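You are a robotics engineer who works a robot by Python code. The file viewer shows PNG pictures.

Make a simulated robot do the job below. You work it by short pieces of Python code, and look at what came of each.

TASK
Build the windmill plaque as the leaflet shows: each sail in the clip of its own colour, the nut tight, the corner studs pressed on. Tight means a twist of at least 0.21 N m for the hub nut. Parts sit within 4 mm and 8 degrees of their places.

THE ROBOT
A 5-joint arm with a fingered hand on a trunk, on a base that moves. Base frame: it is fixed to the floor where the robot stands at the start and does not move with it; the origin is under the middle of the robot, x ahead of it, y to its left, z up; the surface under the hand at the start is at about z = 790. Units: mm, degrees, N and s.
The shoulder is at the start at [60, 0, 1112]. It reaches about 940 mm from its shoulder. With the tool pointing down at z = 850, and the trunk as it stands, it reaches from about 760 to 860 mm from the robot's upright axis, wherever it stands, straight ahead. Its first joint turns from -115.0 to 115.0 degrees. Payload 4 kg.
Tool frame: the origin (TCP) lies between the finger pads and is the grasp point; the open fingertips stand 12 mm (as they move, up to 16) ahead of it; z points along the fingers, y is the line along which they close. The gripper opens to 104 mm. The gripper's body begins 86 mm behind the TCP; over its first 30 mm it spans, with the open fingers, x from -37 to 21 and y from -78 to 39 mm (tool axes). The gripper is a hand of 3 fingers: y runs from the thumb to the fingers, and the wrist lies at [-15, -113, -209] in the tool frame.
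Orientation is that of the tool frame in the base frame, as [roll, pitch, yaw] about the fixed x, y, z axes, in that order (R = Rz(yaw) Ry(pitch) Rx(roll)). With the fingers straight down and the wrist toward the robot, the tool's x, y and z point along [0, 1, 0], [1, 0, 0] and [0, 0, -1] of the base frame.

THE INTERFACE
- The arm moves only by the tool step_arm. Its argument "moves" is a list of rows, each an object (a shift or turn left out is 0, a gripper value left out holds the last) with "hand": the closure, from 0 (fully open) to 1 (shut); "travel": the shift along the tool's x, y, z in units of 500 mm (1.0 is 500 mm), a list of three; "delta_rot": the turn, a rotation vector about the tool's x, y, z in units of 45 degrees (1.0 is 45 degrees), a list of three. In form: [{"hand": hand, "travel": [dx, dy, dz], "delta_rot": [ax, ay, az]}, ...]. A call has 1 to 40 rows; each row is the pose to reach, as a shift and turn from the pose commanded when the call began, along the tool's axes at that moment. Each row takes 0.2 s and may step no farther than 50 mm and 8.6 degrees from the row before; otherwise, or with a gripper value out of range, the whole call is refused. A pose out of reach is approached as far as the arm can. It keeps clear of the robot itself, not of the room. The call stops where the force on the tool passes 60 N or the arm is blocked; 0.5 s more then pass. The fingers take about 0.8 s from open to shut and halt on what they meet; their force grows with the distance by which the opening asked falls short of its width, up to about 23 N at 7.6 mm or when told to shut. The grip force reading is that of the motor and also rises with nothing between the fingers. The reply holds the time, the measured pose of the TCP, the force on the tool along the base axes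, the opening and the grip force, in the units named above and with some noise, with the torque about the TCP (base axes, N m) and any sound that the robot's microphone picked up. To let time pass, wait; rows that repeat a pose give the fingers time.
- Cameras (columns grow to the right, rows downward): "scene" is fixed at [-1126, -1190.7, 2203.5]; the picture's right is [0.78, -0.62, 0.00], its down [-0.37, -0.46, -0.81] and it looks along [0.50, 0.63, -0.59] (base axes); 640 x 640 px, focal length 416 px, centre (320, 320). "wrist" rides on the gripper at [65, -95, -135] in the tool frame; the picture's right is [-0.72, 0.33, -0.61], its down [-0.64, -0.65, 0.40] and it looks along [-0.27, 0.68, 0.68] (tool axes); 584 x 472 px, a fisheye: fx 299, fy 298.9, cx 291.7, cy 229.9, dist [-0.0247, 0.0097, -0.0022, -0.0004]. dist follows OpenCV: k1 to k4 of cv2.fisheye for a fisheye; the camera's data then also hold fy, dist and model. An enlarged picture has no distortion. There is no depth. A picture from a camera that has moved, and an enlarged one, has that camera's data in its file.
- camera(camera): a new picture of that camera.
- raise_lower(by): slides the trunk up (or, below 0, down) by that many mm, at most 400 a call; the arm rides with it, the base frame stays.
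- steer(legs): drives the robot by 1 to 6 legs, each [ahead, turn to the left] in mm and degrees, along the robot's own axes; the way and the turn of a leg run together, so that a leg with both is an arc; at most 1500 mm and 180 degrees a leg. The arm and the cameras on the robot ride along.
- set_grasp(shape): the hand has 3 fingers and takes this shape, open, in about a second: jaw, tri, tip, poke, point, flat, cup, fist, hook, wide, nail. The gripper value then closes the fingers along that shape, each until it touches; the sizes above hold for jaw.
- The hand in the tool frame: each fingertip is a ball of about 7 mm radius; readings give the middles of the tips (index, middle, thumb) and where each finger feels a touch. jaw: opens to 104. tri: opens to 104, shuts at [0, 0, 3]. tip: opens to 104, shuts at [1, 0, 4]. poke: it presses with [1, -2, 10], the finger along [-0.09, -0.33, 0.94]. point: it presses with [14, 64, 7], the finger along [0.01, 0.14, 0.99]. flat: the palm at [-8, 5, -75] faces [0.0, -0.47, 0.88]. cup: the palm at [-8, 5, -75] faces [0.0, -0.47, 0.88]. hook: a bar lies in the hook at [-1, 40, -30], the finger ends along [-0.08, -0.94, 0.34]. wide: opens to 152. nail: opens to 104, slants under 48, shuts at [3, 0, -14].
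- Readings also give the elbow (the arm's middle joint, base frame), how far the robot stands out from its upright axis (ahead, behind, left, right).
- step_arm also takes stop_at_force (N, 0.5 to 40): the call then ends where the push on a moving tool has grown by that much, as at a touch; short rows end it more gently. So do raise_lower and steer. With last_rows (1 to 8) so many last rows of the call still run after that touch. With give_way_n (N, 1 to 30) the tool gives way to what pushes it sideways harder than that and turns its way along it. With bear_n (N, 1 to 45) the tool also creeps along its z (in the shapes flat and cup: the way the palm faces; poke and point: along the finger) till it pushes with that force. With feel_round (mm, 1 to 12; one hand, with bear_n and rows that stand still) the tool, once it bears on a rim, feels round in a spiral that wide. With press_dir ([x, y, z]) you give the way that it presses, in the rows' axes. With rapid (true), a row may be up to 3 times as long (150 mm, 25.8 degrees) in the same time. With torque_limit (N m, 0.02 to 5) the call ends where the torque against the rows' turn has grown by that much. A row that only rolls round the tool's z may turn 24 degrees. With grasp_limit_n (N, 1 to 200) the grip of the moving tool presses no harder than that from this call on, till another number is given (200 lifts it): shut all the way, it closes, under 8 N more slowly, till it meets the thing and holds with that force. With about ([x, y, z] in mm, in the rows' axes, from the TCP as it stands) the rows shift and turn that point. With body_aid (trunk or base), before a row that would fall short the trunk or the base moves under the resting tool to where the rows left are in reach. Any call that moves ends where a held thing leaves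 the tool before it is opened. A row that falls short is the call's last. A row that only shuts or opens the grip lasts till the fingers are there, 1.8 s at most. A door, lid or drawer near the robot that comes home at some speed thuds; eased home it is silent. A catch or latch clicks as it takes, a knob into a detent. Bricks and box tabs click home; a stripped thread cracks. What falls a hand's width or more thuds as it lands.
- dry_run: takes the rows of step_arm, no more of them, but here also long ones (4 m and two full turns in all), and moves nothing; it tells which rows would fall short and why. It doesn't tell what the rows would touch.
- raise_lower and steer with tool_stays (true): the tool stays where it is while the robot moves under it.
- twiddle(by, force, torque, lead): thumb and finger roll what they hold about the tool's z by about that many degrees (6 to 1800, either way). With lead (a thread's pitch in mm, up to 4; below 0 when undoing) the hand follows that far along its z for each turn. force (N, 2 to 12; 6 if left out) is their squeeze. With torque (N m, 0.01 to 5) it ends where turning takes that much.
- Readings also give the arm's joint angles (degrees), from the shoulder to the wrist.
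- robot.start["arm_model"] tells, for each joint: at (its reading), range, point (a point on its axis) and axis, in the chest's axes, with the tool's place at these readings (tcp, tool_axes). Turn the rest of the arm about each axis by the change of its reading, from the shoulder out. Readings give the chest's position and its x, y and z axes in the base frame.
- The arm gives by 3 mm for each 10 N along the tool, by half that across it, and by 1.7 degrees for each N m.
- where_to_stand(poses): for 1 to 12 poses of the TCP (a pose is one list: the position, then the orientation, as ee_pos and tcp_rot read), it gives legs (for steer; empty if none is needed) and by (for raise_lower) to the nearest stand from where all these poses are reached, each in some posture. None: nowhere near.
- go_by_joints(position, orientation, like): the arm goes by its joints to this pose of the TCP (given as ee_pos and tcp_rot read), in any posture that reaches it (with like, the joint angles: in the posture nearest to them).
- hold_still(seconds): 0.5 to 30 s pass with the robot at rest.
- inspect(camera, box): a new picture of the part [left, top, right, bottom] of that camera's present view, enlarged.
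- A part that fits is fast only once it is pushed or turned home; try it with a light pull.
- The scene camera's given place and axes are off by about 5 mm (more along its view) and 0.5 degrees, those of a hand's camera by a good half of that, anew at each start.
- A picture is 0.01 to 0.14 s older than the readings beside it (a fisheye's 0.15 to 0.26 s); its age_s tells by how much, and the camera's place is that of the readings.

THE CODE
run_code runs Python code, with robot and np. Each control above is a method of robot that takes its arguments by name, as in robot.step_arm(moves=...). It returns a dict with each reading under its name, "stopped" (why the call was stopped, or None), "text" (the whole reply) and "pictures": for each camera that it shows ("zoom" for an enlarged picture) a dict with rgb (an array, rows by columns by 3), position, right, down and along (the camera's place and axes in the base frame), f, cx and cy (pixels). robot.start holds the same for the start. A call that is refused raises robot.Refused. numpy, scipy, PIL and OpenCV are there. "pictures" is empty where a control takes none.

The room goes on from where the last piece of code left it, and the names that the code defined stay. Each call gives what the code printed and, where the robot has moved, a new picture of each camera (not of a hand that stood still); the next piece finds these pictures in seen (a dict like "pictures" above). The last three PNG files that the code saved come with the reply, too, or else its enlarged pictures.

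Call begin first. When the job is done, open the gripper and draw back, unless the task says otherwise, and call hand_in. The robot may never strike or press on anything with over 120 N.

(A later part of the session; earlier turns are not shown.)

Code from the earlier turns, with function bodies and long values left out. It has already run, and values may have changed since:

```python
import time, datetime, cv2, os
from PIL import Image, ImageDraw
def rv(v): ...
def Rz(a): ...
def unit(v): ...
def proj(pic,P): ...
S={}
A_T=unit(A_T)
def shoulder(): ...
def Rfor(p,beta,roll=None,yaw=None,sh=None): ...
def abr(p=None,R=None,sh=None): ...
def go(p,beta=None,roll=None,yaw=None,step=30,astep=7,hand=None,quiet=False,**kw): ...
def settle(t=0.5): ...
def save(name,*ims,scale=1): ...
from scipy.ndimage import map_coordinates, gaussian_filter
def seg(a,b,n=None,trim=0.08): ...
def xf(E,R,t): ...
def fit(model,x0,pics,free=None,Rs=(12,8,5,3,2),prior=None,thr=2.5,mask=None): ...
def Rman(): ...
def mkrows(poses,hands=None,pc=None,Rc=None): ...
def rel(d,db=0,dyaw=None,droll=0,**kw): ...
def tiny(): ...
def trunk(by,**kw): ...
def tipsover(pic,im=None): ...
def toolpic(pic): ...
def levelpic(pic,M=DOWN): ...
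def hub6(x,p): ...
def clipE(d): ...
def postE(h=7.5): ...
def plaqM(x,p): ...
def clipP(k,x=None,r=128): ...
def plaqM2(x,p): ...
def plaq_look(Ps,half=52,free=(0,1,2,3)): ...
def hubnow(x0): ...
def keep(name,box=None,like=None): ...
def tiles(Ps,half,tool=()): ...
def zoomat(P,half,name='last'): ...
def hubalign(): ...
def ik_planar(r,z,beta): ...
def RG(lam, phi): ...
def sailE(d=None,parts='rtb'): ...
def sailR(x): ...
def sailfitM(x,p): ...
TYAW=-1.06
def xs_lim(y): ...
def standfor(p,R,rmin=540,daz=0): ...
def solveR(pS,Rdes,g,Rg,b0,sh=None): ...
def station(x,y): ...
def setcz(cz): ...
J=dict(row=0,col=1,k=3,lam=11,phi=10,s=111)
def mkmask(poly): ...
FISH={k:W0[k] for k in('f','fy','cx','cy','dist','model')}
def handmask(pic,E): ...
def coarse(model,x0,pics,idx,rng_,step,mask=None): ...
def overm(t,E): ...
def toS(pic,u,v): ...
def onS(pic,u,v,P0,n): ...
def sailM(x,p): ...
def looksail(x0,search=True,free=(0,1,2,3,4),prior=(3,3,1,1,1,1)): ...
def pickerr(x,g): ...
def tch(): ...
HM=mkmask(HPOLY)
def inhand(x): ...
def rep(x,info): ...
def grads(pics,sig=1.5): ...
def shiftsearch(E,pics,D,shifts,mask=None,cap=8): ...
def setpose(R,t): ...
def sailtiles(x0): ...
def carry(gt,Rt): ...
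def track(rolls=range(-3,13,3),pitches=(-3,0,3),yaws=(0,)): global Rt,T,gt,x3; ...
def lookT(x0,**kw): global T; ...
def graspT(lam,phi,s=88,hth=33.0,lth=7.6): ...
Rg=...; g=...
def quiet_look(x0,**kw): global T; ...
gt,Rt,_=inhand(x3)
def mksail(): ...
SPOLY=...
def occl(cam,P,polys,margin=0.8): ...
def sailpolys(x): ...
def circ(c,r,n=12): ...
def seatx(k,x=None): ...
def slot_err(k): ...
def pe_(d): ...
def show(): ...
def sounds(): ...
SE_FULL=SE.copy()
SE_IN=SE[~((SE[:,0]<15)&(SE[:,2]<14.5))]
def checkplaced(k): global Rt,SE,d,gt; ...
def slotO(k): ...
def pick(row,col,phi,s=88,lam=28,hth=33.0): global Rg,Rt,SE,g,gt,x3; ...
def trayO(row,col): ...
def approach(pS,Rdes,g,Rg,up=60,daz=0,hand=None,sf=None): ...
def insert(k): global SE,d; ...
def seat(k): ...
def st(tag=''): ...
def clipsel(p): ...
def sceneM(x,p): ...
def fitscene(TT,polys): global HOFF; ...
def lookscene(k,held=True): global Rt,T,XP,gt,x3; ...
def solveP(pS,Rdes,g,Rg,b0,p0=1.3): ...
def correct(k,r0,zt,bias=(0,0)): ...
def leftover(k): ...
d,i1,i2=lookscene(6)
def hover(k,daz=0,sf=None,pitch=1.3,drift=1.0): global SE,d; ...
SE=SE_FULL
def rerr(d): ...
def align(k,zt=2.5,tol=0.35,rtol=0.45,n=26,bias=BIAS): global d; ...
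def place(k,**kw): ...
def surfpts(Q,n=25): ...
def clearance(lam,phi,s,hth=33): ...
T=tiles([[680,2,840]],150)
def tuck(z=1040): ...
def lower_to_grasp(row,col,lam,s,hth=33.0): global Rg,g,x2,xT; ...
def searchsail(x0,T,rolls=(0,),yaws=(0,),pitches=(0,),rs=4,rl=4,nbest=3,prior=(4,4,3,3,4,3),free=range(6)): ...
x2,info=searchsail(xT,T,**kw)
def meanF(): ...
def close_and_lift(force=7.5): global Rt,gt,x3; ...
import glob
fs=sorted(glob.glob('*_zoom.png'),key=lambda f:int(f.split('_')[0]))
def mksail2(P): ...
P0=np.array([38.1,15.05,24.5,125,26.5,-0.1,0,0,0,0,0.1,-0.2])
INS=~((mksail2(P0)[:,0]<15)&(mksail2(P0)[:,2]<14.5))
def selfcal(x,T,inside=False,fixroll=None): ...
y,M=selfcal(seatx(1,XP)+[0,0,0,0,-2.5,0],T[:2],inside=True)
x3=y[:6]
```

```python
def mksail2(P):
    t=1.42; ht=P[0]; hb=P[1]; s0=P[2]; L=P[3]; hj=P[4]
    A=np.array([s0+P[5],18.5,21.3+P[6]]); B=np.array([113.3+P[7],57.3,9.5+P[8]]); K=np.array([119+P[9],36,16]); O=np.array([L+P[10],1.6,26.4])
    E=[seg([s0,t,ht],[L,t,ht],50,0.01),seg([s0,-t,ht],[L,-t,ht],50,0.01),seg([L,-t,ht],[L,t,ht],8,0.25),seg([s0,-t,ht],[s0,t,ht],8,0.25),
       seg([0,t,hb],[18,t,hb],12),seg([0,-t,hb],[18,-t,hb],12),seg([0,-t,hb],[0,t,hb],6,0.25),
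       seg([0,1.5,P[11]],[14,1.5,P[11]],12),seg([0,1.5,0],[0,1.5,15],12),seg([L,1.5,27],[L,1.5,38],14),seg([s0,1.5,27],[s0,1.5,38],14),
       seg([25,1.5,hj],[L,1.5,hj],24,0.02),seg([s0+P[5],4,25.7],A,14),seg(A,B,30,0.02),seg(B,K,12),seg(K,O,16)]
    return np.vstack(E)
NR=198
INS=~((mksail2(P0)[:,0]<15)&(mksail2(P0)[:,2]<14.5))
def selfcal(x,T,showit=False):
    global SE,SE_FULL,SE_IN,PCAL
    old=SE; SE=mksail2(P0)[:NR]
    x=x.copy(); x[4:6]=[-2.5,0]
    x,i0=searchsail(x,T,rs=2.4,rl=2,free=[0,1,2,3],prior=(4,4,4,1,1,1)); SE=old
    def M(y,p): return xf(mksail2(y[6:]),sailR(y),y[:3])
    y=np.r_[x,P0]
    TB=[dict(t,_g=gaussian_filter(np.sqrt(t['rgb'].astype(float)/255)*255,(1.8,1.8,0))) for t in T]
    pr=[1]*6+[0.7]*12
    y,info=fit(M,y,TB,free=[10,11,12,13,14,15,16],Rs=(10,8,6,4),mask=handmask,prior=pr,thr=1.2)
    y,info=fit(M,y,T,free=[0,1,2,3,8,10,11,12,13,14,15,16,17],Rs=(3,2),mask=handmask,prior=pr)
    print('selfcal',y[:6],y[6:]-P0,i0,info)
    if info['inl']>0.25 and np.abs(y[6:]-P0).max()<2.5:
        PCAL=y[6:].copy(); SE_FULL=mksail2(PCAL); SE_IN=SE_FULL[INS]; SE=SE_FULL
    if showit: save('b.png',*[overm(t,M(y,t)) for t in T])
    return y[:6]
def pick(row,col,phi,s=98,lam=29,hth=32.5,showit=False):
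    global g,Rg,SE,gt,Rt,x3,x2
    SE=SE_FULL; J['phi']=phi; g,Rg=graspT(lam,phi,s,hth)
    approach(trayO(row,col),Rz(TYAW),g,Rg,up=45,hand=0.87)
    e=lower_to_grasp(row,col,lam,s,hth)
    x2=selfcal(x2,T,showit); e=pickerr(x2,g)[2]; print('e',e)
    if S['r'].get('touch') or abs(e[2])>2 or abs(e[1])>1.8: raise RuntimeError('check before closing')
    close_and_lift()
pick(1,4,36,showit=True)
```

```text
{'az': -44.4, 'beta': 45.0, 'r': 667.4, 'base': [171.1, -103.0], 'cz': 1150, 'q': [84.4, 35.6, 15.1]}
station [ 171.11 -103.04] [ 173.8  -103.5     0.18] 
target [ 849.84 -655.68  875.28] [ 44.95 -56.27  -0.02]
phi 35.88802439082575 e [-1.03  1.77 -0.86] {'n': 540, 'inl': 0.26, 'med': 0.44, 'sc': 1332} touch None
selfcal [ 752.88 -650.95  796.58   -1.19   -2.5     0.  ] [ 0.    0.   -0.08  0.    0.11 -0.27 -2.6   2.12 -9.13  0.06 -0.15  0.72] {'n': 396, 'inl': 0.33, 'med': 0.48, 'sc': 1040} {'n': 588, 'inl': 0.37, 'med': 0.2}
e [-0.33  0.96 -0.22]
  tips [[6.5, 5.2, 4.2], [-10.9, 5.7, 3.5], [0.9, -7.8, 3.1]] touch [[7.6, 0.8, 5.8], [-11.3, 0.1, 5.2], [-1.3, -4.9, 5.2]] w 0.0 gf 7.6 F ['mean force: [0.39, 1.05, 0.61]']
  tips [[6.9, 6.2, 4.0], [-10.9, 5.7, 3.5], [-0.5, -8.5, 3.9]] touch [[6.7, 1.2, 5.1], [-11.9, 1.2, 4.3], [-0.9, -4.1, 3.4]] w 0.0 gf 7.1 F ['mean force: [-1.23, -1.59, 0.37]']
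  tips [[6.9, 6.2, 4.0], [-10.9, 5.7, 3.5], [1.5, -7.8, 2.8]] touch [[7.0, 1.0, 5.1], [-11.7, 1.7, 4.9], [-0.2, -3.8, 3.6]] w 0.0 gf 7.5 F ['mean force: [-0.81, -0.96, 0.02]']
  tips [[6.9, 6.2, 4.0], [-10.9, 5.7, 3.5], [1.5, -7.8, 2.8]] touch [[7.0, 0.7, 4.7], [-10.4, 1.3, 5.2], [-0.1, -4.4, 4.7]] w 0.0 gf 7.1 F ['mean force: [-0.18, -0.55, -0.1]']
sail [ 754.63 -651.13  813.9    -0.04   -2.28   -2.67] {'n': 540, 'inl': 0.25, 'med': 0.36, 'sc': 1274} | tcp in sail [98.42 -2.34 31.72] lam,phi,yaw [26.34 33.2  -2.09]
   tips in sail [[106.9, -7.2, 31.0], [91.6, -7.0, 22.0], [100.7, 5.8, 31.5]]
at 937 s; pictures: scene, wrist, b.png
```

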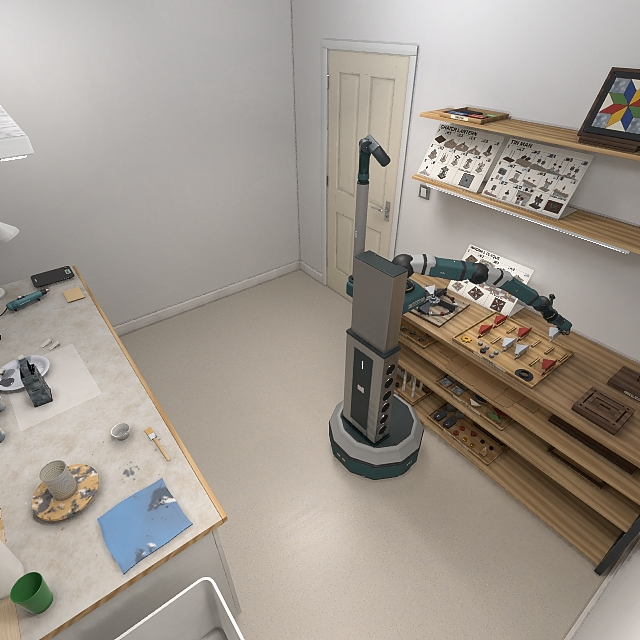

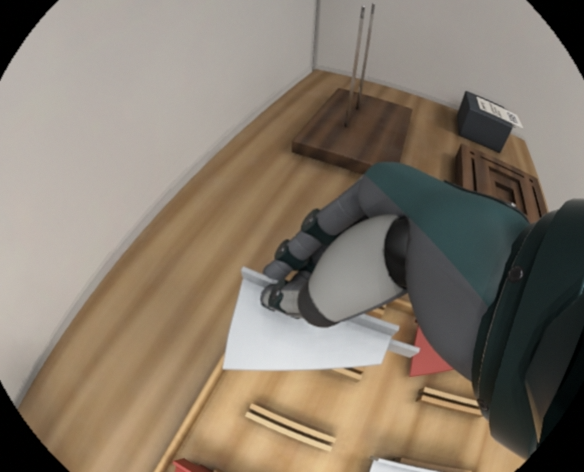

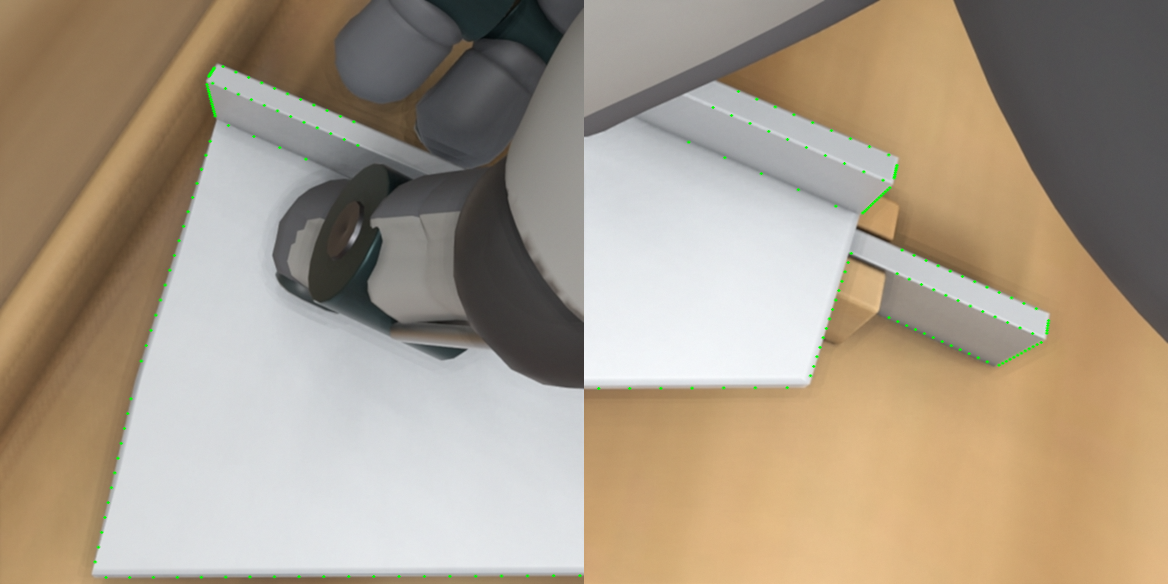

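```python
def mksail2(P):
    t=1.42; ht=P[0]; hb=P[1]; s0=P[2]; L=P[3]; hj=P[4]
    A=np.array([s0+P[5],18.5+P[6],21.3]); B=np.array([113.3+P[7],57.3+P[8],9.5]); K=np.array([119+P[9],36,16]); O=np.array([L+P[10],1.6,26.4])
    E=[seg([s0,t,ht],[L,t,ht],50,0.01),seg([s0,-t,ht],[L,-t,ht],50,0.01),seg([L,-t,ht],[L,t,ht],8,0.25),seg([s0,-t,ht],[s0,t,ht],8,0.25),
       seg([0,t,hb],[18,t,hb],12),seg([0,-t,hb],[18,-t,hb],12),seg([0,-t,hb],[0,t,hb],6,0.25),
       seg([0,1.5,P[11]],[14,1.5,P[11]],12),seg([0,1.5,0],[0,1.5,15],12),seg([L,1.5,27],[L,1.5,38],14),seg([s0,1.5,27],[s0,1.5,38],14),
       seg([25,1.5,hj],[L,1.5,hj],24,0.02),seg([s0+P[5],4,25.7],A,14),seg(A,B,30,0.02),seg(B,K,12),seg(K,O,16)]
    return np.vstack(E)
PCAL=P0+np.array([0,0,-0.08,0,0.1,0.0,0.9,-0.9,1.1,0.06,-0.15,0])
SE_FULL=mksail2(PCAL); SE_IN=SE_FULL[INS]; SE=SE_FULL
def selfcal(x,T,showit=False):
    global SE,SE_FULL,SE_IN,PCAL
    old=SE; SE=mksail2(P0)[:NR]
    x=x.copy(); x[4:6]=[-2.5,0]
    x,i0=searchsail(x,T,rs=2.4,rl=2,free=[0,1,2,3],prior=(4,4,4,1,1,1)); SE=old
    def M(y,p): return xf(mksail2(y[6:]),sailR(y),y[:3])
    y=np.r_[x,P0]
    TB=[dict(t,_g=gaussian_filter(np.sqrt(t['rgb'].astype(float)/255)*255,(1.8,1.8,0))) for t in T]
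    pr=[1]*6+[0.7]*12
    y,info=fit(M,y,TB,free=[10,11,12,13,14,15,16],Rs=(10,8,6,4),mask=handmask,prior=pr,thr=1.2)
    y,info=fit(M,y,T,free=[0,1,2,3,8,10,11,12,13,14,15,16],Rs=(3,2),mask=handmask,prior=pr)
    print('selfcal',y[:6],y[6:]-P0,info)
    if info['inl']>0.25 and np.abs(y[6:]-P0).max()<2.2:
        PCAL=y[6:].copy(); SE_FULL=mksail2(PCAL); SE_IN=SE_FULL[INS]; SE=SE_FULL
    if showit: save('b.png',*[overm(t,M(y,t)) for t in T])
    return y[:6]
def insert(k):
    global d,SE
    SE=SE_FULL
    if not align(k): show(); raise RuntimeError('align')
    SE=SE_IN; footin=False
    for i in range(9):
        trunk(-5 if i<2 else -4,stop_at_force=2.5 if i<2 else 4); s_=S['r']['stopped']; sounds(); settle()
        d,i1,i2=lookscene(k); print('   ztab %.1f zfoot %.1f ltab %.1f lfoot %.1f r0 %.1f pitch %.1f'%(d['ztab'],d['zfoot'],d['ltab'],d['lfoot'],d['r0'],d['pitch']),'F',S['F'],i1['inl'])
        footin=footin or d['zfoot']<-6
        if footin and d['ztab']<-14.3: break
        if (i==0 and d['ztab']>-0.6) or (s_ and not footin) or abs(d['pitch'])>5.8: show(); raise RuntimeError('caught')
    else: show(); raise RuntimeError('not seated')
    seat(k)
track(rolls=(-2,0,2),pitches=(-2,0,2),yaws=(-1,0,1))
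hover(7,pitch=1.8,drift=2.0); place(7)
```

```text
sail [ 755.35 -653.32  884.15    0.2    -2.48   -1.16] {'n': 588, 'inl': 0.3, 'med': 0.27, 'sc': 1537} | tcp in sail [97.7  -1.45 34.05] lam,phi,yaw [26.13 34.63 -2.46]
   tips in sail [[106.2, -6.4, 33.6], [91.1, -6.1, 24.1], [98.6, 6.6, 33.0]]
{'az': -11.9, 'beta': -42.5, 'r': 540, 'base': [148.7, 50.3], 'cz': 1190, 'q': [63.2, 84.7, 74.6]}
station [148.74  50.29] [151.8   49.5    0.41] 
target [576.22 -67.35 896.17] [-39.59 126.76  -3.93]
sail [ 658.55  -11.66  867.04 -145.29    1.91    4.57] {'n': 588, 'inl': 0.23, 'med': 0.44, 'sc': 1437} | tcp in sail [96.08 -0.4  35.26] lam,phi,yaw [28.3  35.23 -1.81]
   tips in sail [[104.6, -5.4, 35.0], [89.5, -5.3, 25.4], [98.6, 6.1, 33.9]]
r0 25.60 ltab -2.28 ltab2 -1.89 ztab 28.47 rfoot 139.61 lfoot 1.49 zfoot 31.23 yaw 1.37 roll 2.33 pitch 2.39 0.27 {'n': 250, 'inl': 0.15, 'med': 0.25, 'clips': [8]} [679.51   2.54 827.83   4.3    0.46  -0.92  -0.     0.04]
roll, pitch left [ 0.81 -1.93]
{'az': -15.8, 'beta': -41.9, 'r': 540, 'base': [154.6, 76.3], 'cz': 1180, 'q': [61.4, 85.7, 74.8]}
station [154.64  76.27] [155.1   76.1    0.09] 
target [577.67 -67.33 898.2 ] [-40.67 130.17  -3.23]
sail [ 663.47  -12.19  866.29 -145.24    0.64    2.66] {'n': 588, 'inl': 0.28, 'med': 0.28, 'sc': 1454} | tcp in sail [97.3  -1.17 34.89] lam,phi,yaw [29.4  32.59 -2.61]
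   tips in sail [[105.6, -6.4, 34.3], [90.2, -6.0, 25.5], [99.9, 5.6, 33.3]]
r0 20.12 ltab 0.17 ltab2 0.29 ztab 31.40 rfoot 134.28 lfoot 2.19 zfoot 33.61 yaw 0.47 roll 0.66 pitch 2.66 0.28 {'n': 275, 'inl': 0.11, 'med': 0.26, 'clips': [8, 0]} [679.61   0.4  827.31   4.3    0.36  -1.05  -0.01   0.05]
roll, pitch left [0.09 1.46]
aligned after 8 r0 21.78 ltab -0.65 ltab2 -0.77 ztab 1.84 rfoot 135.83 lfoot -0.39 zfoot 7.66 yaw -0.45 roll -0.07 pitch 0.84
   ztab -1.7 zfoot 2.2 ltab -0.2 lfoot -1.1 r0 21.8 pitch 1.8 F [-0.4 -0.5  0. ] 0.26
   ztab -7.4 zfoot -1.1 ltab -0.7 lfoot -0.5 r0 22.1 pitch 0.6 F [ 0.1  0.2 -0.2] 0.27
   ztab -12.1 zfoot -6.0 ltab -0.9 lfoot -0.6 r0 22.1 pitch 0.7 F [ 0.  -0.1  1.4] 0.27
   ztab -12.7 zfoot -10.7 ltab 0.8 lfoot -1.7 r0 21.7 pitch 2.8 F [0.1 0.5 1.1] 0.26
  (force stop) trunk [579.  -65.2 855.3] [ 0.  -0.1  1.6]
   ztab -13.0 zfoot -10.4 ltab 0.7 lfoot -1.5 r0 21.6 pitch 2.4 F [1.  0.  1.5] 0.27
  (force stop) trunk [579.3 -64.9 853.7] [0.7 0.4 1.7]
   ztab -14.3 zfoot -9.8 ltab 0.3 lfoot -1.3 r0 21.3 pitch 1.5 F [0.8 0.6 1.7] 0.25
  (force stop) trunk [580.5 -65.4 854.2] [ 0.8 -0.1  2.1]
   ztab -15.7 zfoot -9.2 ltab -0.3 lfoot -0.6 r0 21.0 pitch 0.5 F [0.3 0.3 1.3] 0.27
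  (force stop) trunk [580.8 -65.1 854.2] [ 0.6 -0.3  2.5]
  tips [[6.0, 12.9, 3.8], [-11.1, 14.0, 3.8], [0.4, -15.0, 2.8]] touch None w 12.6 gf 0.0 F ['mean force: [0.17, -0.26, 0.3]']
placed 7 r0 20.89 ltab -1.30 ltab2 -1.45 ztab -16.95 rfoot 135.09 lfoot -1.06 zfoot -9.02 yaw -0.46 roll -3.88 pitch -0.22 0.27 267
at 1019 s; pictures: scene, wrist, a.png
```

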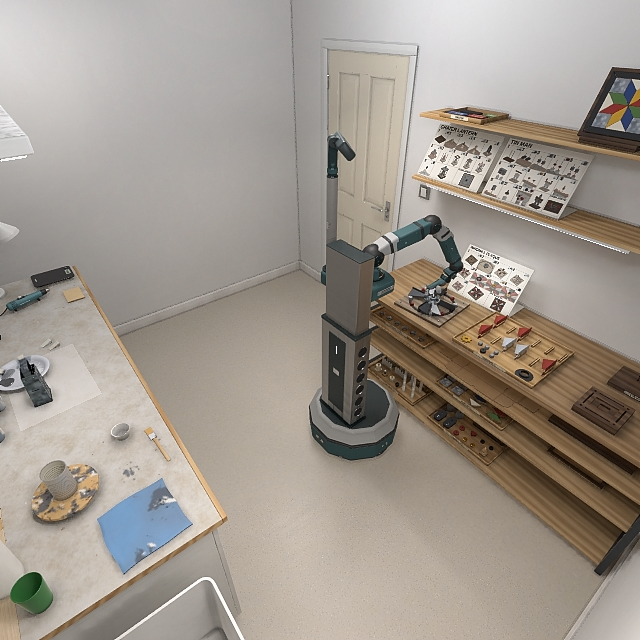

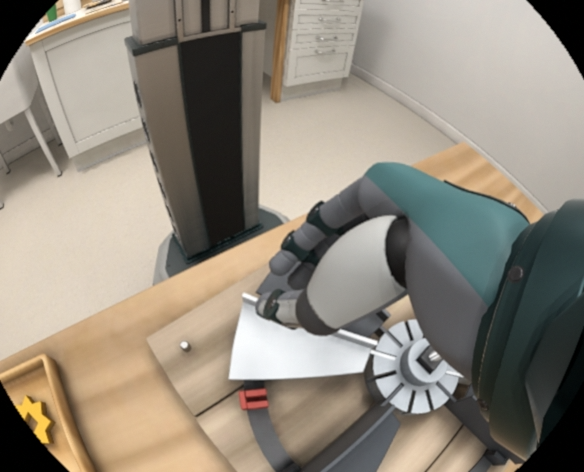

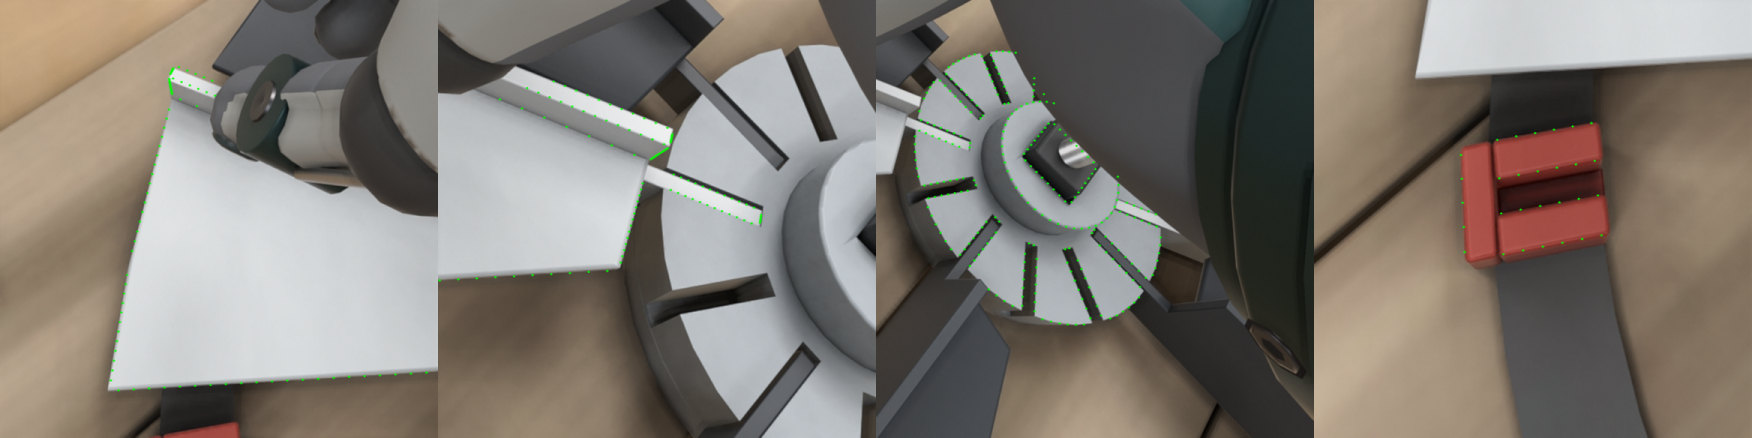

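```python
pick(0,2,22,s=78,lam=28.5)
def hand_for(phi_t,spot,zfoot,keepyaw=None):
    """hand pose in which a level sail would have lean phi_t; the foot corner of the held sail goes to spot at height zfoot"""
    lam,phi,yw=inhand(carry(gt,Rt))[2]
    Rt2=rv([0,phi-phi_t,0])@Rt; a=Rt2@A_T; beta=np.degrees(np.arccos(-a[2])); dd=np.degrees(np.arctan2(a[1],a[0]))
    p=np.r_[spot,zfoot+30.]
    for _ in range(6):
        az=abr(p,Rfor(p,beta,-30))[0] if _==0 else abr(p,R)[0]
        R=Rz(az-dd)@Rt2; Rs=R@Rt.T; p=np.r_[spot,zfoot]+Rs@(gt-[112,0,0])
    return p,beta,abr(p,R)[2],az-dd
tuck(); setcz(1200)
p,b,r,yw=hand_for(7,[630,350],793+15); print(p,b,r,yw)
go([p[0]-60,p[1]-50,1000],b,r); go(p+[0,0,50],b,r); go(p,b,r,stop_at_force=3); settle()
track(rolls=(-2,0,2),pitches=(-2,0,2),yaws=(-1,0,1)); print('foot',x3[:3]+sailR(x3)@[112,0,0])
save('a.png',*[overm(t,sailM(x3,t)) for t in T],scale=0.75)
```

```text
{'az': -56.5, 'beta': 35.4, 'r': 643.4, 'base': [177.1, 111.4], 'cz': 1150, 'q': [73.2, 53.2, 18.2]}
station [177.12 111.39] [175.   110.6    0.63] 
target [ 688.9  -507.89  875.44] [ 35.43 -40.26   0.01]
phi 22.158743902049665 e [ 1.1   0.25 -0.52] {'n': 588, 'inl': 0.3, 'med': 0.21, 'sc': 1507} touch None
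selfcal [ 613.85 -503.93  796.     -1.02   -2.5     0.  ] [ 0.    0.   -0.2   0.    0.29  0.07  0.42 -0.23  0.51  0.09 -0.18  0.  ] {'n': 588, 'inl': 0.37, 'med': 0.22}
e [ 1.13  0.2  -0.53]
  tips [[4.7, 7.1, 3.9], [-10.9, 6.3, 3.8], [-0.2, -7.2, 3.5]] touch [[4.4, 1.9, 4.6], [-11.8, 2.2, 4.8], [-2.0, -4.8, 6.4]] w 0.1 gf 6.9 F ['mean force: [-0.13, 1.09, 2.53]']
  tips [[4.7, 7.1, 3.9], [-10.9, 6.3, 3.8], [-0.2, -7.2, 3.5]] touch [[5.1, 2.0, 5.7], [-11.1, 2.4, 4.7], [-1.3, -3.4, 4.7]] w 0.1 gf 7.8 F ['mean force: [-0.22, -0.08, 0.47]']
sail [ 613.04 -504.91  815.69   -1.39   -1.85    0.01] {'n': 588, 'inl': 0.37, 'med': 0.23, 'sc': 1653} | tcp in sail [76.45 -0.41 34.85] lam,phi,yaw [26.67 22.18 -0.38]
   tips in sail [[82.7, -6.7, 31.9], [68.2, -5.9, 26.2], [77.1, 7.3, 32.8]]
[635.58 325.43 850.94] 27.605991191385 -15.250408112532932 101.88629662393166
go t 1076.5 p [ 575.4  274.1 1000.1] abr [ 21.85  27.63 -15.22   0.01] F [ 0.3  0.  -0.7] T [0.   0.02 0.02] w 0.1 gf 7.7 q [-21.3  12.  142.6  -2.2  15.2] base [175.5 111.7   1. ] cz 1203.1  
go t 1078.1 p [634.7 325.2 900.5] abr [ 25.08  27.75 -15.38   0.01] F [-0.5 -0.4  0.1] T [-0.04 -0.03 -0.02] w 0.1 gf 7.5 q [-24.6  36.9 126.8 -11.3  15.5] base [175.5 111.7   1. ] cz 1203.1  
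go t 1081.2 p [637.7 326.3 849.9] abr [ 24.99  27.44 -15.08   0.13] F [ 0.9  0.1 -0.3] T [ 0.02 -0.03  0.01] w 0.1 gf 8.1 q [-24.5  45.5 123.7 -16.5  15.2] base [175.5 111.7   1. ] cz 1203.1  
sail [653.6  244.44 834.52 102.18   1.85  13.71] {'n': 588, 'inl': 0.31, 'med': 0.37, 'sc': 1435} | tcp in sail [76.38 -0.58 34.94] lam,phi,yaw [28.29 20.62 -0.04]
   tips in sail [[83.5, -6.5, 31.9], [67.6, -6.6, 25.7], [77.7, 6.4, 32.7]]
foot [630.64 350.79 807.97]
at 1082 s; pictures: scene, wrist, a.png
```

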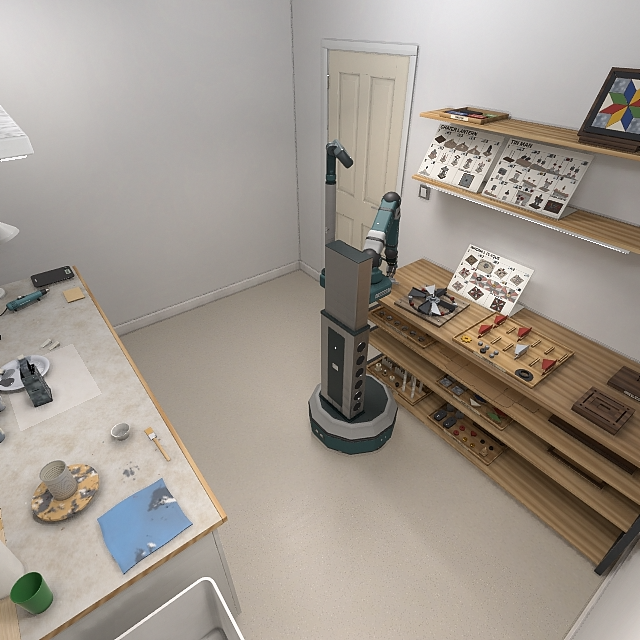

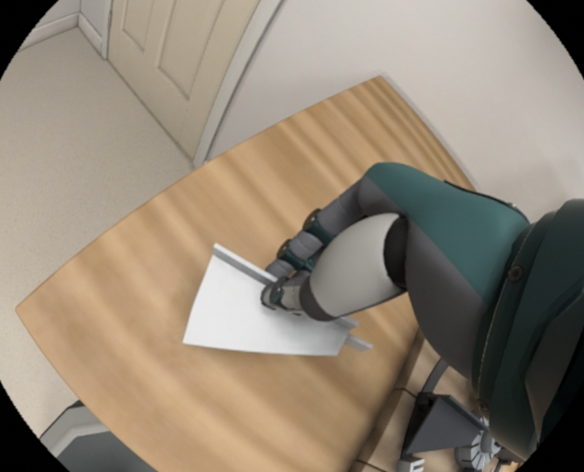

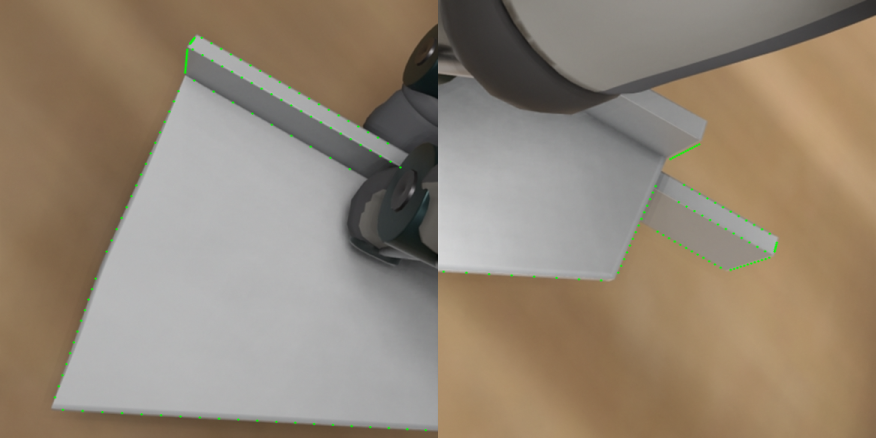

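```python
HM_OPEN=HM.copy()
HM_SHUT=mkmask([(584,198),(530,222),(500,193),(440,178),(400,160),(368,161),(358,176),(320,204),(303,215),(278,243),(266,262),(265,272),(272,279),(273,284),(264,288),(260,298),(263,309),(278,316),(297,319),(306,328),(322,331),(338,326),(404,296),(408,299),(433,342),(473,387),(476,417),(530,464),(584,464)])
def handmask(pic,E):
    q=dict(FISH); q.update({k:pic[k] for k in('position','right','down','along')})
    u=np.clip(proj(q,E[:,:3]),0,[583,471]).astype(int); return (HM_SHUT if S['w']<5 else HM_OPEN)[u[:,1],u[:,0]]==0
ZTAB=None
def pivot_down(stop_pitch=1.0):
    global ZTAB
    f=x3[:3]+sailR(x3)@[112,0,0]
    trunk(-(f[2]-790),stop_at_force=1.8); settle(); track(rolls=(-2,0,2),pitches=(-4,-2,0),yaws=(-1,0,1))
    f=x3[:3]+sailR(x3)@[112,0,0]; print('foot',f,meanF()); ZTAB=f[2]
    for i in range(10):
        pch=x3[5]
        if pch<stop_pitch: break
        nx=max(0.0,pch-4); c=np.array([gt[0]-112,0,29.5])
        v=rv([0,nx,0])@c-rv([0,pch,0])@c+np.array([-0.7,0,-0.3 if meanF()[2]<2.5 else 0.3])
        rel(Rz(x3[3])@v,stop_at_force=7); settle(); print('F',meanF())
        track(rolls=(-2,0,2),pitches=(-6,-4,-2,0),yaws=(-1.5,0,1.5))
    trunk(15); settle(); track(rolls=(-2,0,2),pitches=(-2,0,2,4),yaws=(-1.5,0,1.5))
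def rep(x,info):
    gt,Rt,a=inhand(x); print('sail',x.round(1),info['inl'],'| lam,phi,yaw',a.round(1),'tips',np.array([gt+Rt@t for t in S['r']['fingertips']]).round().astype(int).tolist())
pivot_down()
save('a.png',*[tipsover(t,overm(t,sailM(x3,t))) for t in T],scale=0.75)
```

```text
(force stop) trunk [636.5 326.  832.3] [-0.4 -0.5  1.4]
sail [652.7 245.2 815.  102.3   1.9  12.8] 0.34 | lam,phi,yaw [28.3 19.7 -0.2] tips [[83, -6, 32], [67, -7, 26], [78, 6, 33]]
foot [629.38 351.88 790.25] [-0.09 -0.38  0.66]
F [ 0.5  -0.22  1.29]
sail [652.4 242.6 804.9 102.    3.1   8. ] 0.34 | lam,phi,yaw [29.5 15.  -0.2] tips [[83, -7, 32], [67, -7, 27], [78, 6, 33]]
F [ 0.24 -0.03  1.02]
sail [651.6 241.8 798.4 101.    3.4   3.9] 0.37 | lam,phi,yaw [30.1 10.8  0.6] tips [[83, -6, 31], [67, -7, 28], [78, 6, 33]]
F [0.14 0.9  3.09]
sail [650.4 240.8 789.9 100.5   3.6  -0. ] 0.37 | lam,phi,yaw [30.3  6.9  0.4] tips [[83, -7, 31], [66, -7, 28], [78, 6, 32]]
sail [649.7 237.9 807.4 100.    4.4   2.9] 0.37 | lam,phi,yaw [31.1  9.8  1.3] tips [[83, -7, 32], [66, -6, 29], [77, 6, 33]]
at 1089 s; pictures: scene, wrist, a.png
```

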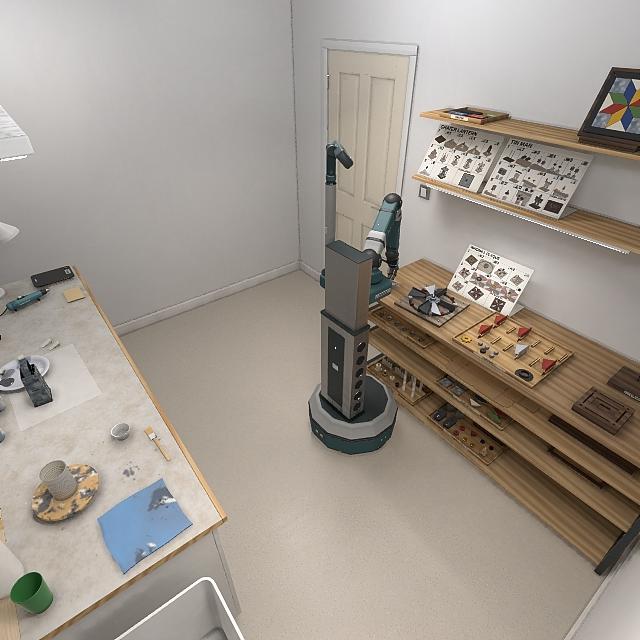

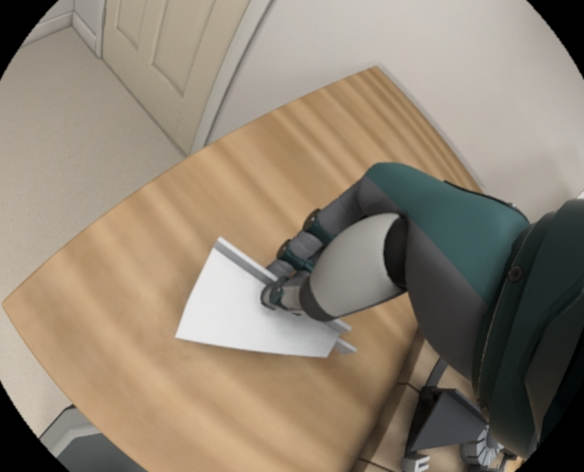

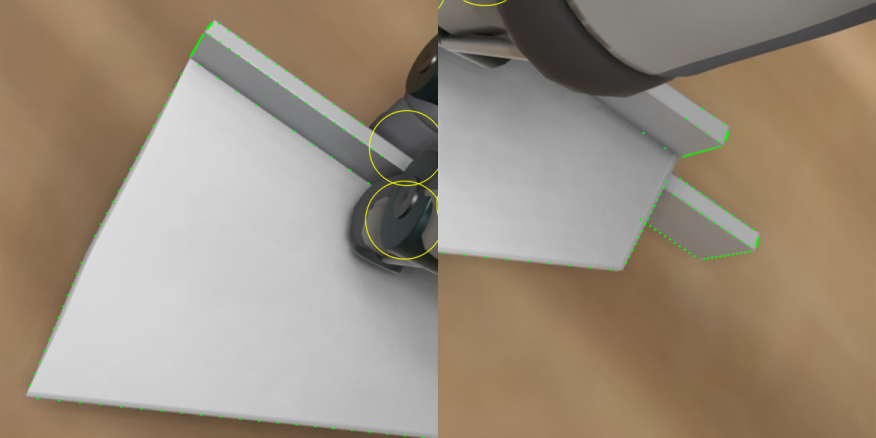

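```python
trunk(80); hover(4,pitch=2.0,drift=1.0); place(4)
```

```text
{'az': 47.9, 'beta': 32.9, 'r': 540, 'base': [150.2, -407.4], 'cz': 1150, 'q': [53.1, 89.2, 4.7]}
station [ 150.23 -407.43] [ 154.   -407.      0.28] 
target [622.54  87.42 901.63] [ 31.91 -14.64  -2.08]
sail [666.6  22.4 869.2 124.5   1.1   1.4] 0.31 | lam,phi,yaw [32.   8.9  1.3] tips [[83, -6, 31], [66, -5, 29], [77, 7, 33]]
r0 23.16 ltab 0.21 ltab2 0.24 ztab 33.52 rfoot 137.25 lfoot 0.93 zfoot 38.16 yaw 0.19 roll 1.04 pitch 1.44 0.3 {'n': 334, 'inl': 0.08, 'med': 0.27, 'clips': [5, 6, 9, 10]} [680.14   3.46 828.33   4.28  -0.32  -0.06  -0.01   0.1 ]
roll, pitch left [0.04 1.23]
aligned after 4 r0 21.60 ltab -0.78 ltab2 -0.76 ztab 1.90 rfoot 135.60 lfoot -0.07 zfoot 6.58 yaw 0.18 roll 0.73 pitch 1.42
   ztab -2.5 zfoot 1.8 ltab -1.0 lfoot -0.3 r0 21.9 pitch 1.6 F [-0.3 -0.5 -0.6] 0.31
   ztab -8.0 zfoot -3.3 ltab -1.1 lfoot -0.2 r0 22.3 pitch 1.4 F [ 0.2  0.2 -0.2] 0.31
   ztab -12.3 zfoot -7.2 ltab -0.9 lfoot -0.2 r0 21.7 pitch 1.2 F [ 0.  -1.4  0.2] 0.3
   ztab -16.9 zfoot -9.2 ltab -0.7 lfoot -0.0 r0 22.6 pitch -0.1 F [0.6 0.  1.6] 0.33
  (force stop) trunk [622.4  86.2 853.7] [1.3 0.4 0.5]
  tips [[6.2, 14.1, 4.3], [-10.5, 14.5, 4.0], [0.0, -15.4, 2.6]] touch None w 13.8 gf 0.1 F ['mean force: [0.11, -0.01, 0.22]']
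placed 4 r0 22.34 ltab -1.38 ltab2 -1.30 ztab -17.35 rfoot 136.44 lfoot 0.05 zfoot -9.95 yaw 0.42 roll -3.02 pitch 0.05 0.33 376
at 1134 s; pictures: scene, wrist, a.png
```

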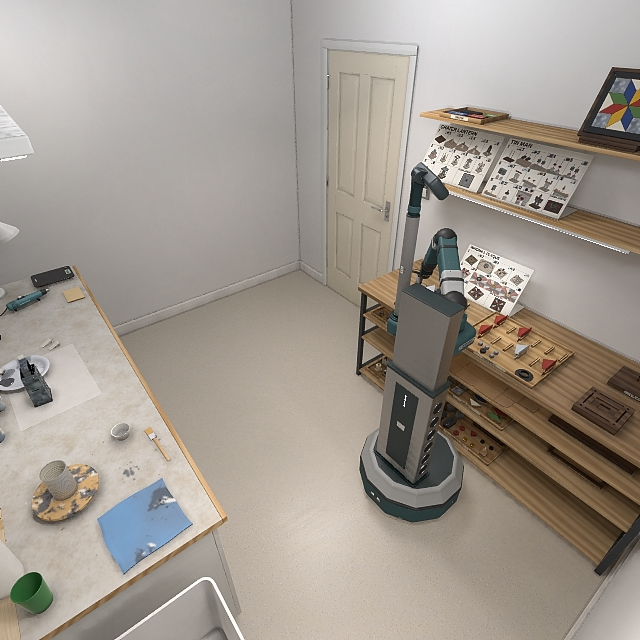

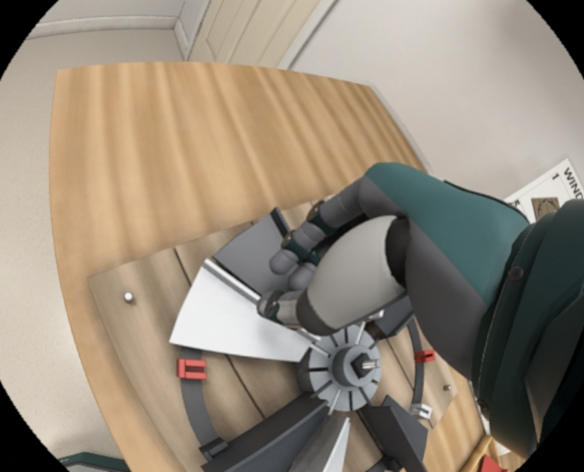

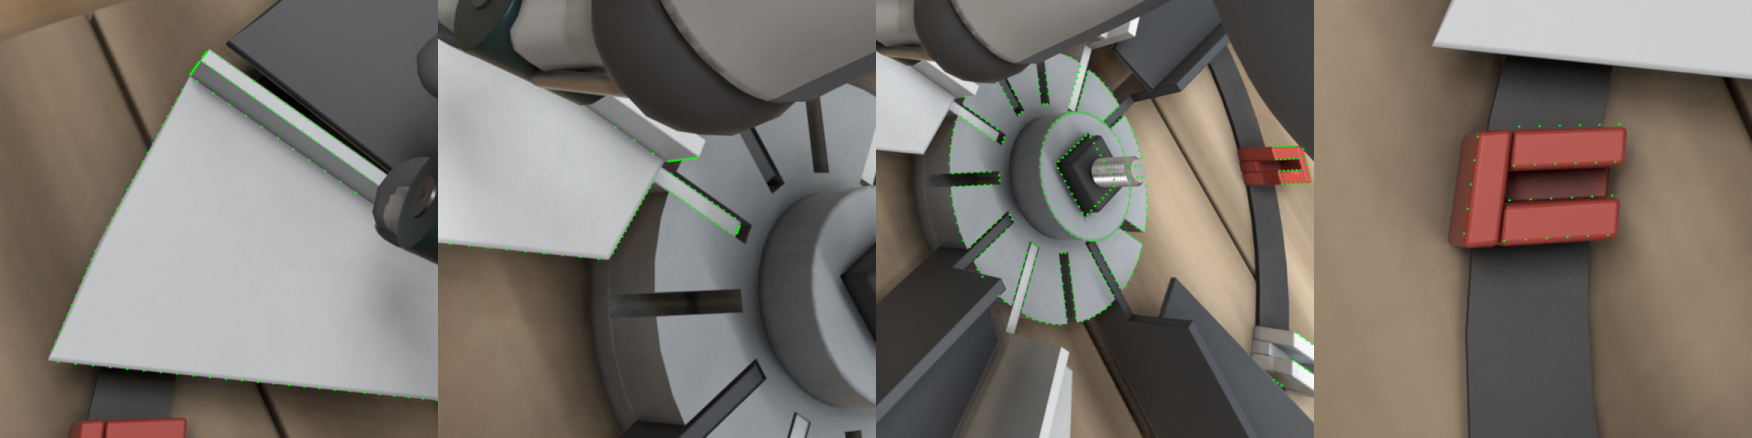

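```python
def pivot_to(phi_t,spot=(630,350),first=True):
    if first:
        tuck(); setcz(1200)
        p,b,r,yw=hand_for(phi_t,list(spot),790+15)
        sh=shoulder(); go(np.r_[sh[:2]+unit((p-sh)[:2])*450,1000],b,r,quiet=True); go(p+[0,0,50],b,r,quiet=True)
    else:
        trunk(30); p,b,r,yw=hand_for(phi_t,list(spot),790+15); go(p+[0,0,25],b,r,quiet=True)
    go(p,b,r,stop_at_force=3,quiet=True); settle()
    track(rolls=(-2,0,2),pitches=(-2,0,2),yaws=(-1,0,1))
    pivot_down()
pick(0,3,22,s=86,lam=28.5)
pivot_to(6); pivot_to(-8,first=False)
save('a.png',*[tipsover(t,overm(t,sailM(x3,t))) for t in T],scale=0.75)
```

```text
{'az': -56.5, 'beta': 35.4, 'r': 658.4, 'base': [175.4, 51.4], 'cz': 1150, 'q': [76.9, 45.5, 22.2]}
station [175.44  51.43] [170.9   48.6    0.13] 
target [ 695.44 -580.43  875.75] [ 35.55 -40.56   0.22]
phi 22.482374169240018 e [ 0.75  0.5  -0.74] {'n': 588, 'inl': 0.38, 'med': 0.2, 'sc': 1721} touch None
selfcal [ 611.72 -576.7   796.28   -1.14   -2.5     0.  ] [ 0.    0.   -0.16  0.    0.21  0.06  0.49 -0.26  0.47  0.05 -0.17  0.  ] {'n': 588, 'inl': 0.39, 'med': 0.22}
e [ 0.75  0.52 -0.73]
  tips [[4.2, 7.2, 2.8], [-11.6, 5.8, 5.2], [0.6, -7.0, 3.3]] touch [[4.7, 1.8, 4.3], [-10.9, 1.2, 6.2], [-0.1, -3.3, 4.0]] w 0.4 gf 7.6 F ['mean force: [0.5, -0.48, 1.22]']
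sail [ 612.5 -569.2  814.    -4.3    1.7   -1.1] 0.34 | lam,phi,yaw [30.2 21.1  3.8] tips [[90, -7, 33], [76, -6, 26], [86, 7, 33]]
sail [664.8 248.5 831.7 108.2   2.1  15.3] 0.3 | lam,phi,yaw [32.  21.3  4.5] tips [[93, -6, 34], [75, -7, 26], [85, 6, 34]]
sail [665.  248.6 821.3 108.1   2.   15.4] 0.31 | lam,phi,yaw [32.  21.3  4.5] tips [[93, -6, 34], [75, -7, 26], [85, 6, 34]]
foot [631.48 351.25 791.55] [ 0.31 -0.04 -0.15]
F [0.11 0.27 0.56]
sail [664.9 246.2 817.7 108.2   1.9  14.1] 0.3 | lam,phi,yaw [31.5 20.2  3.8] tips [[93, -6, 34], [75, -7, 26], [85, 5, 34]]
F [-0.01 -0.3   1.96]
sail [666.  243.2 808.1 108.1   1.6   8.8] 0.33 | lam,phi,yaw [31.  14.6  3.5] tips [[93, -7, 32], [75, -7, 27], [85, 5, 34]]
F [0.53 0.27 1.67]
sail [664.6 241.6 799.8 107.    1.3   4.8] 0.36 | lam,phi,yaw [30.5 10.8  3.7] tips [[93, -6, 32], [75, -7, 27], [84, 7, 33]]
F [ 0.13 -0.16  2.57]
sail [664.7 242.3 789.9 107.3   2.4  -0.2] 0.32 | lam,phi,yaw [31.4  5.7  3.4] tips [[93, -7, 31], [74, -7, 28], [84, 7, 32]]
sail [664.7 239.9 806.7 106.7   3.1   1.7] 0.36 | lam,phi,yaw [32.1  7.6  4.2] tips [[91, -7, 32], [75, -7, 28], [84, 7, 33]]
sail [704.5 271.8 832.8 133.3  -0.   15.5] 0.34 | lam,phi,yaw [32.2  7.5  4.1] tips [[91, -7, 32], [74, -7, 28], [85, 8, 33]]
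sail [705.2 271.6 821.1 133.3  -0.1  15.3] 0.36 | lam,phi,yaw [32.2  7.4  4.1] tips [[91, -7, 32], [74, -7, 28], [85, 8, 33]]
foot [631.06 350.2  791.52] [ 0.19  0.19 -0.38]
F [-0.05 -0.35  0.05]
sail [706.2 268.9 820.  133.3   0.   15.5] 0.35 | lam,phi,yaw [32.2  7.4  4.1] tips [[92, -7, 32], [76, -7, 29], [85, 7, 33]]
F [ 0.44 -0.03  1.5 ]
sail [704.9 262.4 815.3 129.6  -1.7  12.7] 0.36 | lam,phi,yaw [31.1  4.8  7.1] tips [[92, -7, 32], [76, -6, 30], [85, 7, 33]]
F [0.29 0.34 2.49]
sail [704.8 261.7 807.3 129.4  -2.    8.6] 0.32 | lam,phi,yaw [30.3  0.6  7.3] tips [[92, -7, 31], [74, -7, 29], [85, 6, 32]]
F [ 0.14 -0.12  1.95]
sail [705.8 261.  792.8 129.7  -0.6   1.7] 0.29 | lam,phi,yaw [30.9 -6.3  6.6] tips [[92, -7, 31], [74, -6, 31], [85, 6, 31]]
F [-0.06  0.34  1.2 ]
sail [704.9 259.6 791.1 129.4  -0.6  -0.1] 0.29 | lam,phi,yaw [30.6 -8.2  6.9] tips [[92, -7, 31], [74, -6, 32], [85, 6, 31]]
sail [706.9 257.2 810.6 129.9   1.2   3.6] 0.3 | lam,phi,yaw [32.7 -4.7  6.1] tips [[92, -6, 30], [74, -6, 31], [85, 6, 31]]
at 1216 s; pictures: scene, wrist, a.png
```

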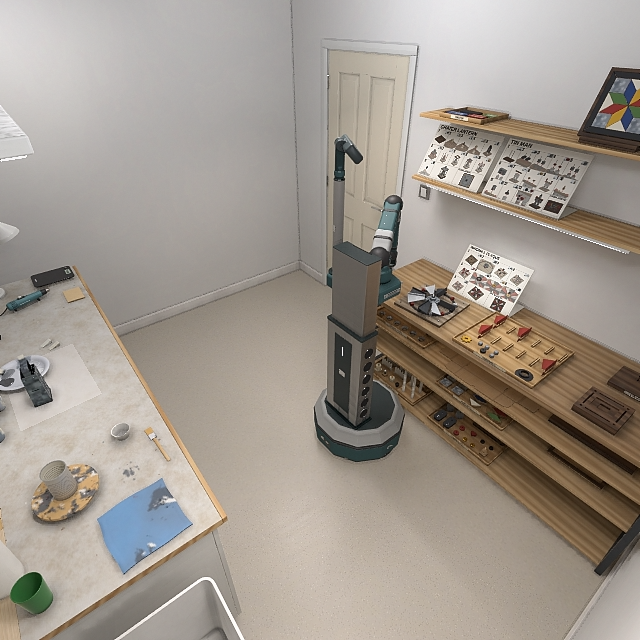

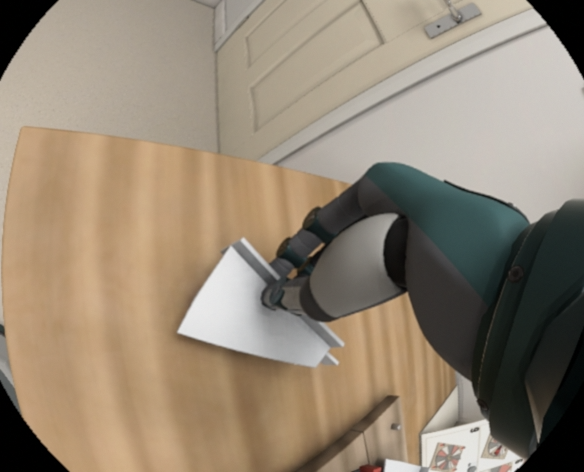

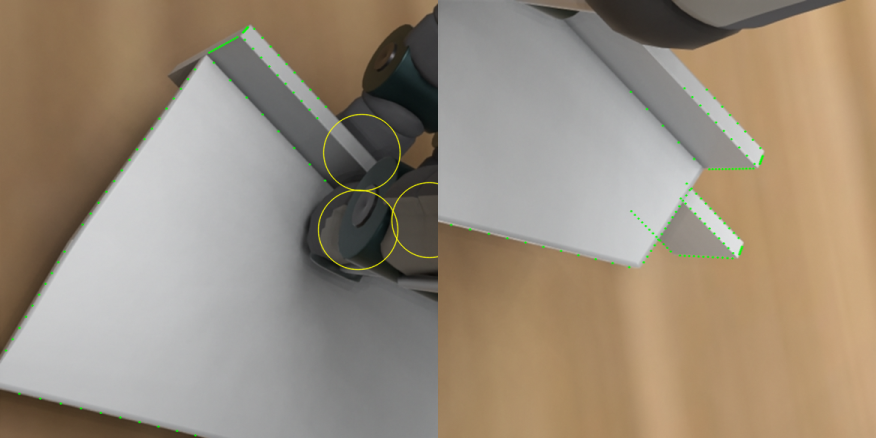

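```python
_ss=searchsail
def searchsail(x0,T,**kw):
    global SE
    old=SE; cam=sailR(x0).T@(T[0]['position']-x0[:3])
    SE=SE[~(occl(cam,SE[:,:3],SPOLY[:1],margin=1.0)&(SE[:,2]<16)&(SE[:,1]<2))]
    try: return _ss(x0,T,**kw)
    finally: SE=old
trunk(80)
o,R=slotO(10); Rp=R@rv([0,2,0])@rv([-1,0,0]); print(standfor(o+Rp@gt,Rp@Rt))
hover(10,pitch=2.0,drift=1.0); place(10)
```

```text
{'az': np.float64(30.280090191757665), 'beta': np.float64(-34.120256931516515), 'r': np.float64(697.0591705701275), 'base': array([ 163.28, -382.88]), 'cz': 1090, 'q': array([ 83.38,  16.65, 114.08])}
{'az': np.float64(30.280090191757665), 'beta': np.float64(-34.120256931516515), 'r': np.float64(697.0591705701275), 'base': array([ 163.28, -382.88]), 'cz': 1090, 'q': array([ 83.38,  16.65, 114.08])}
Traceback (most recent call last):
  File "code87", line 11, in <module>
    hover(10,pitch=2.0,drift=1.0); place(10)
    ~~~~~^^^^^^^^^^^^^^^^^^^^^^^^
  File "code71", line 7, in hover
    if sf['cz'] is None or sf['r']>686: print(sf); raise RuntimeError('no stand')
                                                   ^^^^^^^^^^^^^^^^^^^^^^^^^^^^^^
RuntimeError: no stand
at 1218 s; pictures: scene, wrist
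```

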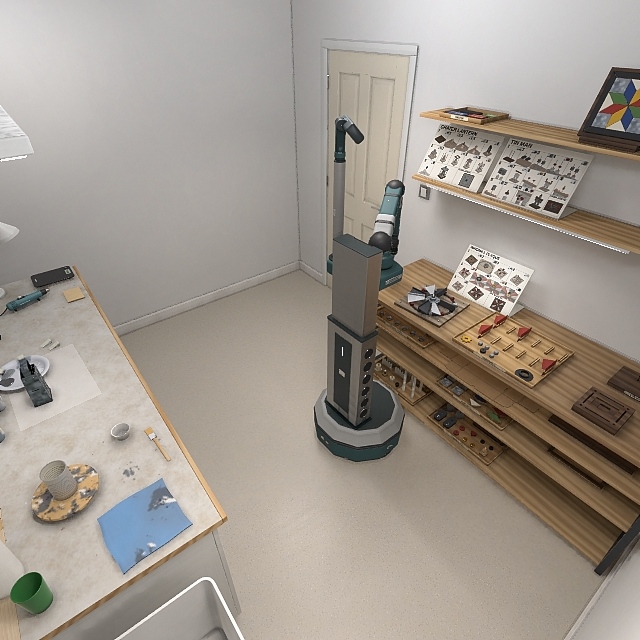

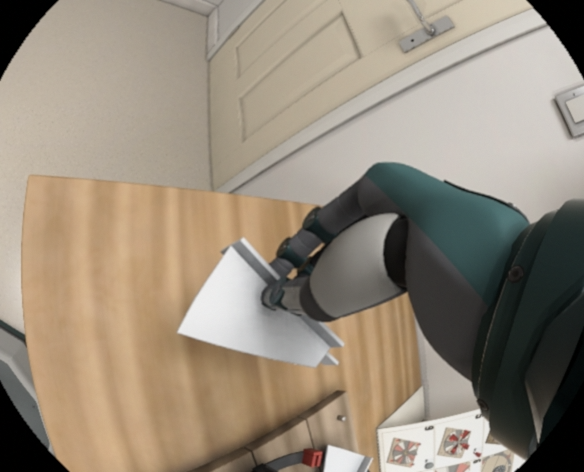

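```python
trunk(-60); pivot_to(-16,first=False)
trunk(80)
o,R=slotO(10); Rp=R@rv([0,2,0])@rv([-1,0,0]); print(standfor(o+Rp@gt,Rp@Rt))
save('a.png',*[tipsover(t,overm(t,sailM(x3,t))) for t in T],scale=0.6)
```

```text
sail [720.7 284.6 827.  143.4  -0.1  11.8] 0.29 | lam,phi,yaw [32.5 -4.   6. ] tips [[92, -6, 30], [75, -6, 30], [85, 7, 32]]
sail [720.  283.7 811.5 143.2  -0.   11.4] 0.3 | lam,phi,yaw [32.5 -4.5  6.1] tips [[92, -6, 30], [75, -6, 31], [85, 7, 32]]
foot [632.15 349.52 789.44] [ 0.16 -0.27  0.81]
F [-0.32  0.06  2.71]
sail [723.5 284.9 804.  143.9  -1.8   7.3] 0.28 | lam,phi,yaw [30.5 -8.5  5.7] tips [[93, -8, 31], [75, -6, 31], [85, 7, 32]]
F [-0.03 -0.13  2.1 ]
sail [723.2 284.3 795.8 143.8  -1.7   2.8] 0.3 | lam,phi,yaw [ 30.1 -12.9   5.4] tips [[93, -8, 30], [75, -7, 31], [85, 7, 32]]
F [-1.35 -0.06  3.21]
sail [724.3 283.8 789.9 144.   -1.9  -0.1] 0.3 | lam,phi,yaw [ 29.5 -15.9   5.5] tips [[93, -8, 30], [75, -7, 31], [85, 7, 32]]
sail [721.5 276.1 813.5 139.   -1.6   5.2] 0.31 | lam,phi,yaw [ 30.8 -10.7  10. ] tips [[93, -8, 29], [75, -7, 32], [86, 7, 33]]
{'az': np.float64(24.22798983884229), 'beta': np.float64(-33.73825430453128), 'r': np.float64(665.8279028855737), 'base': array([ 165. , -321.5]), 'cz': 1210, 'q': array([82.74, 37.77, 93.23])}
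at 1231 s; pictures: scene, wrist, a.png
```

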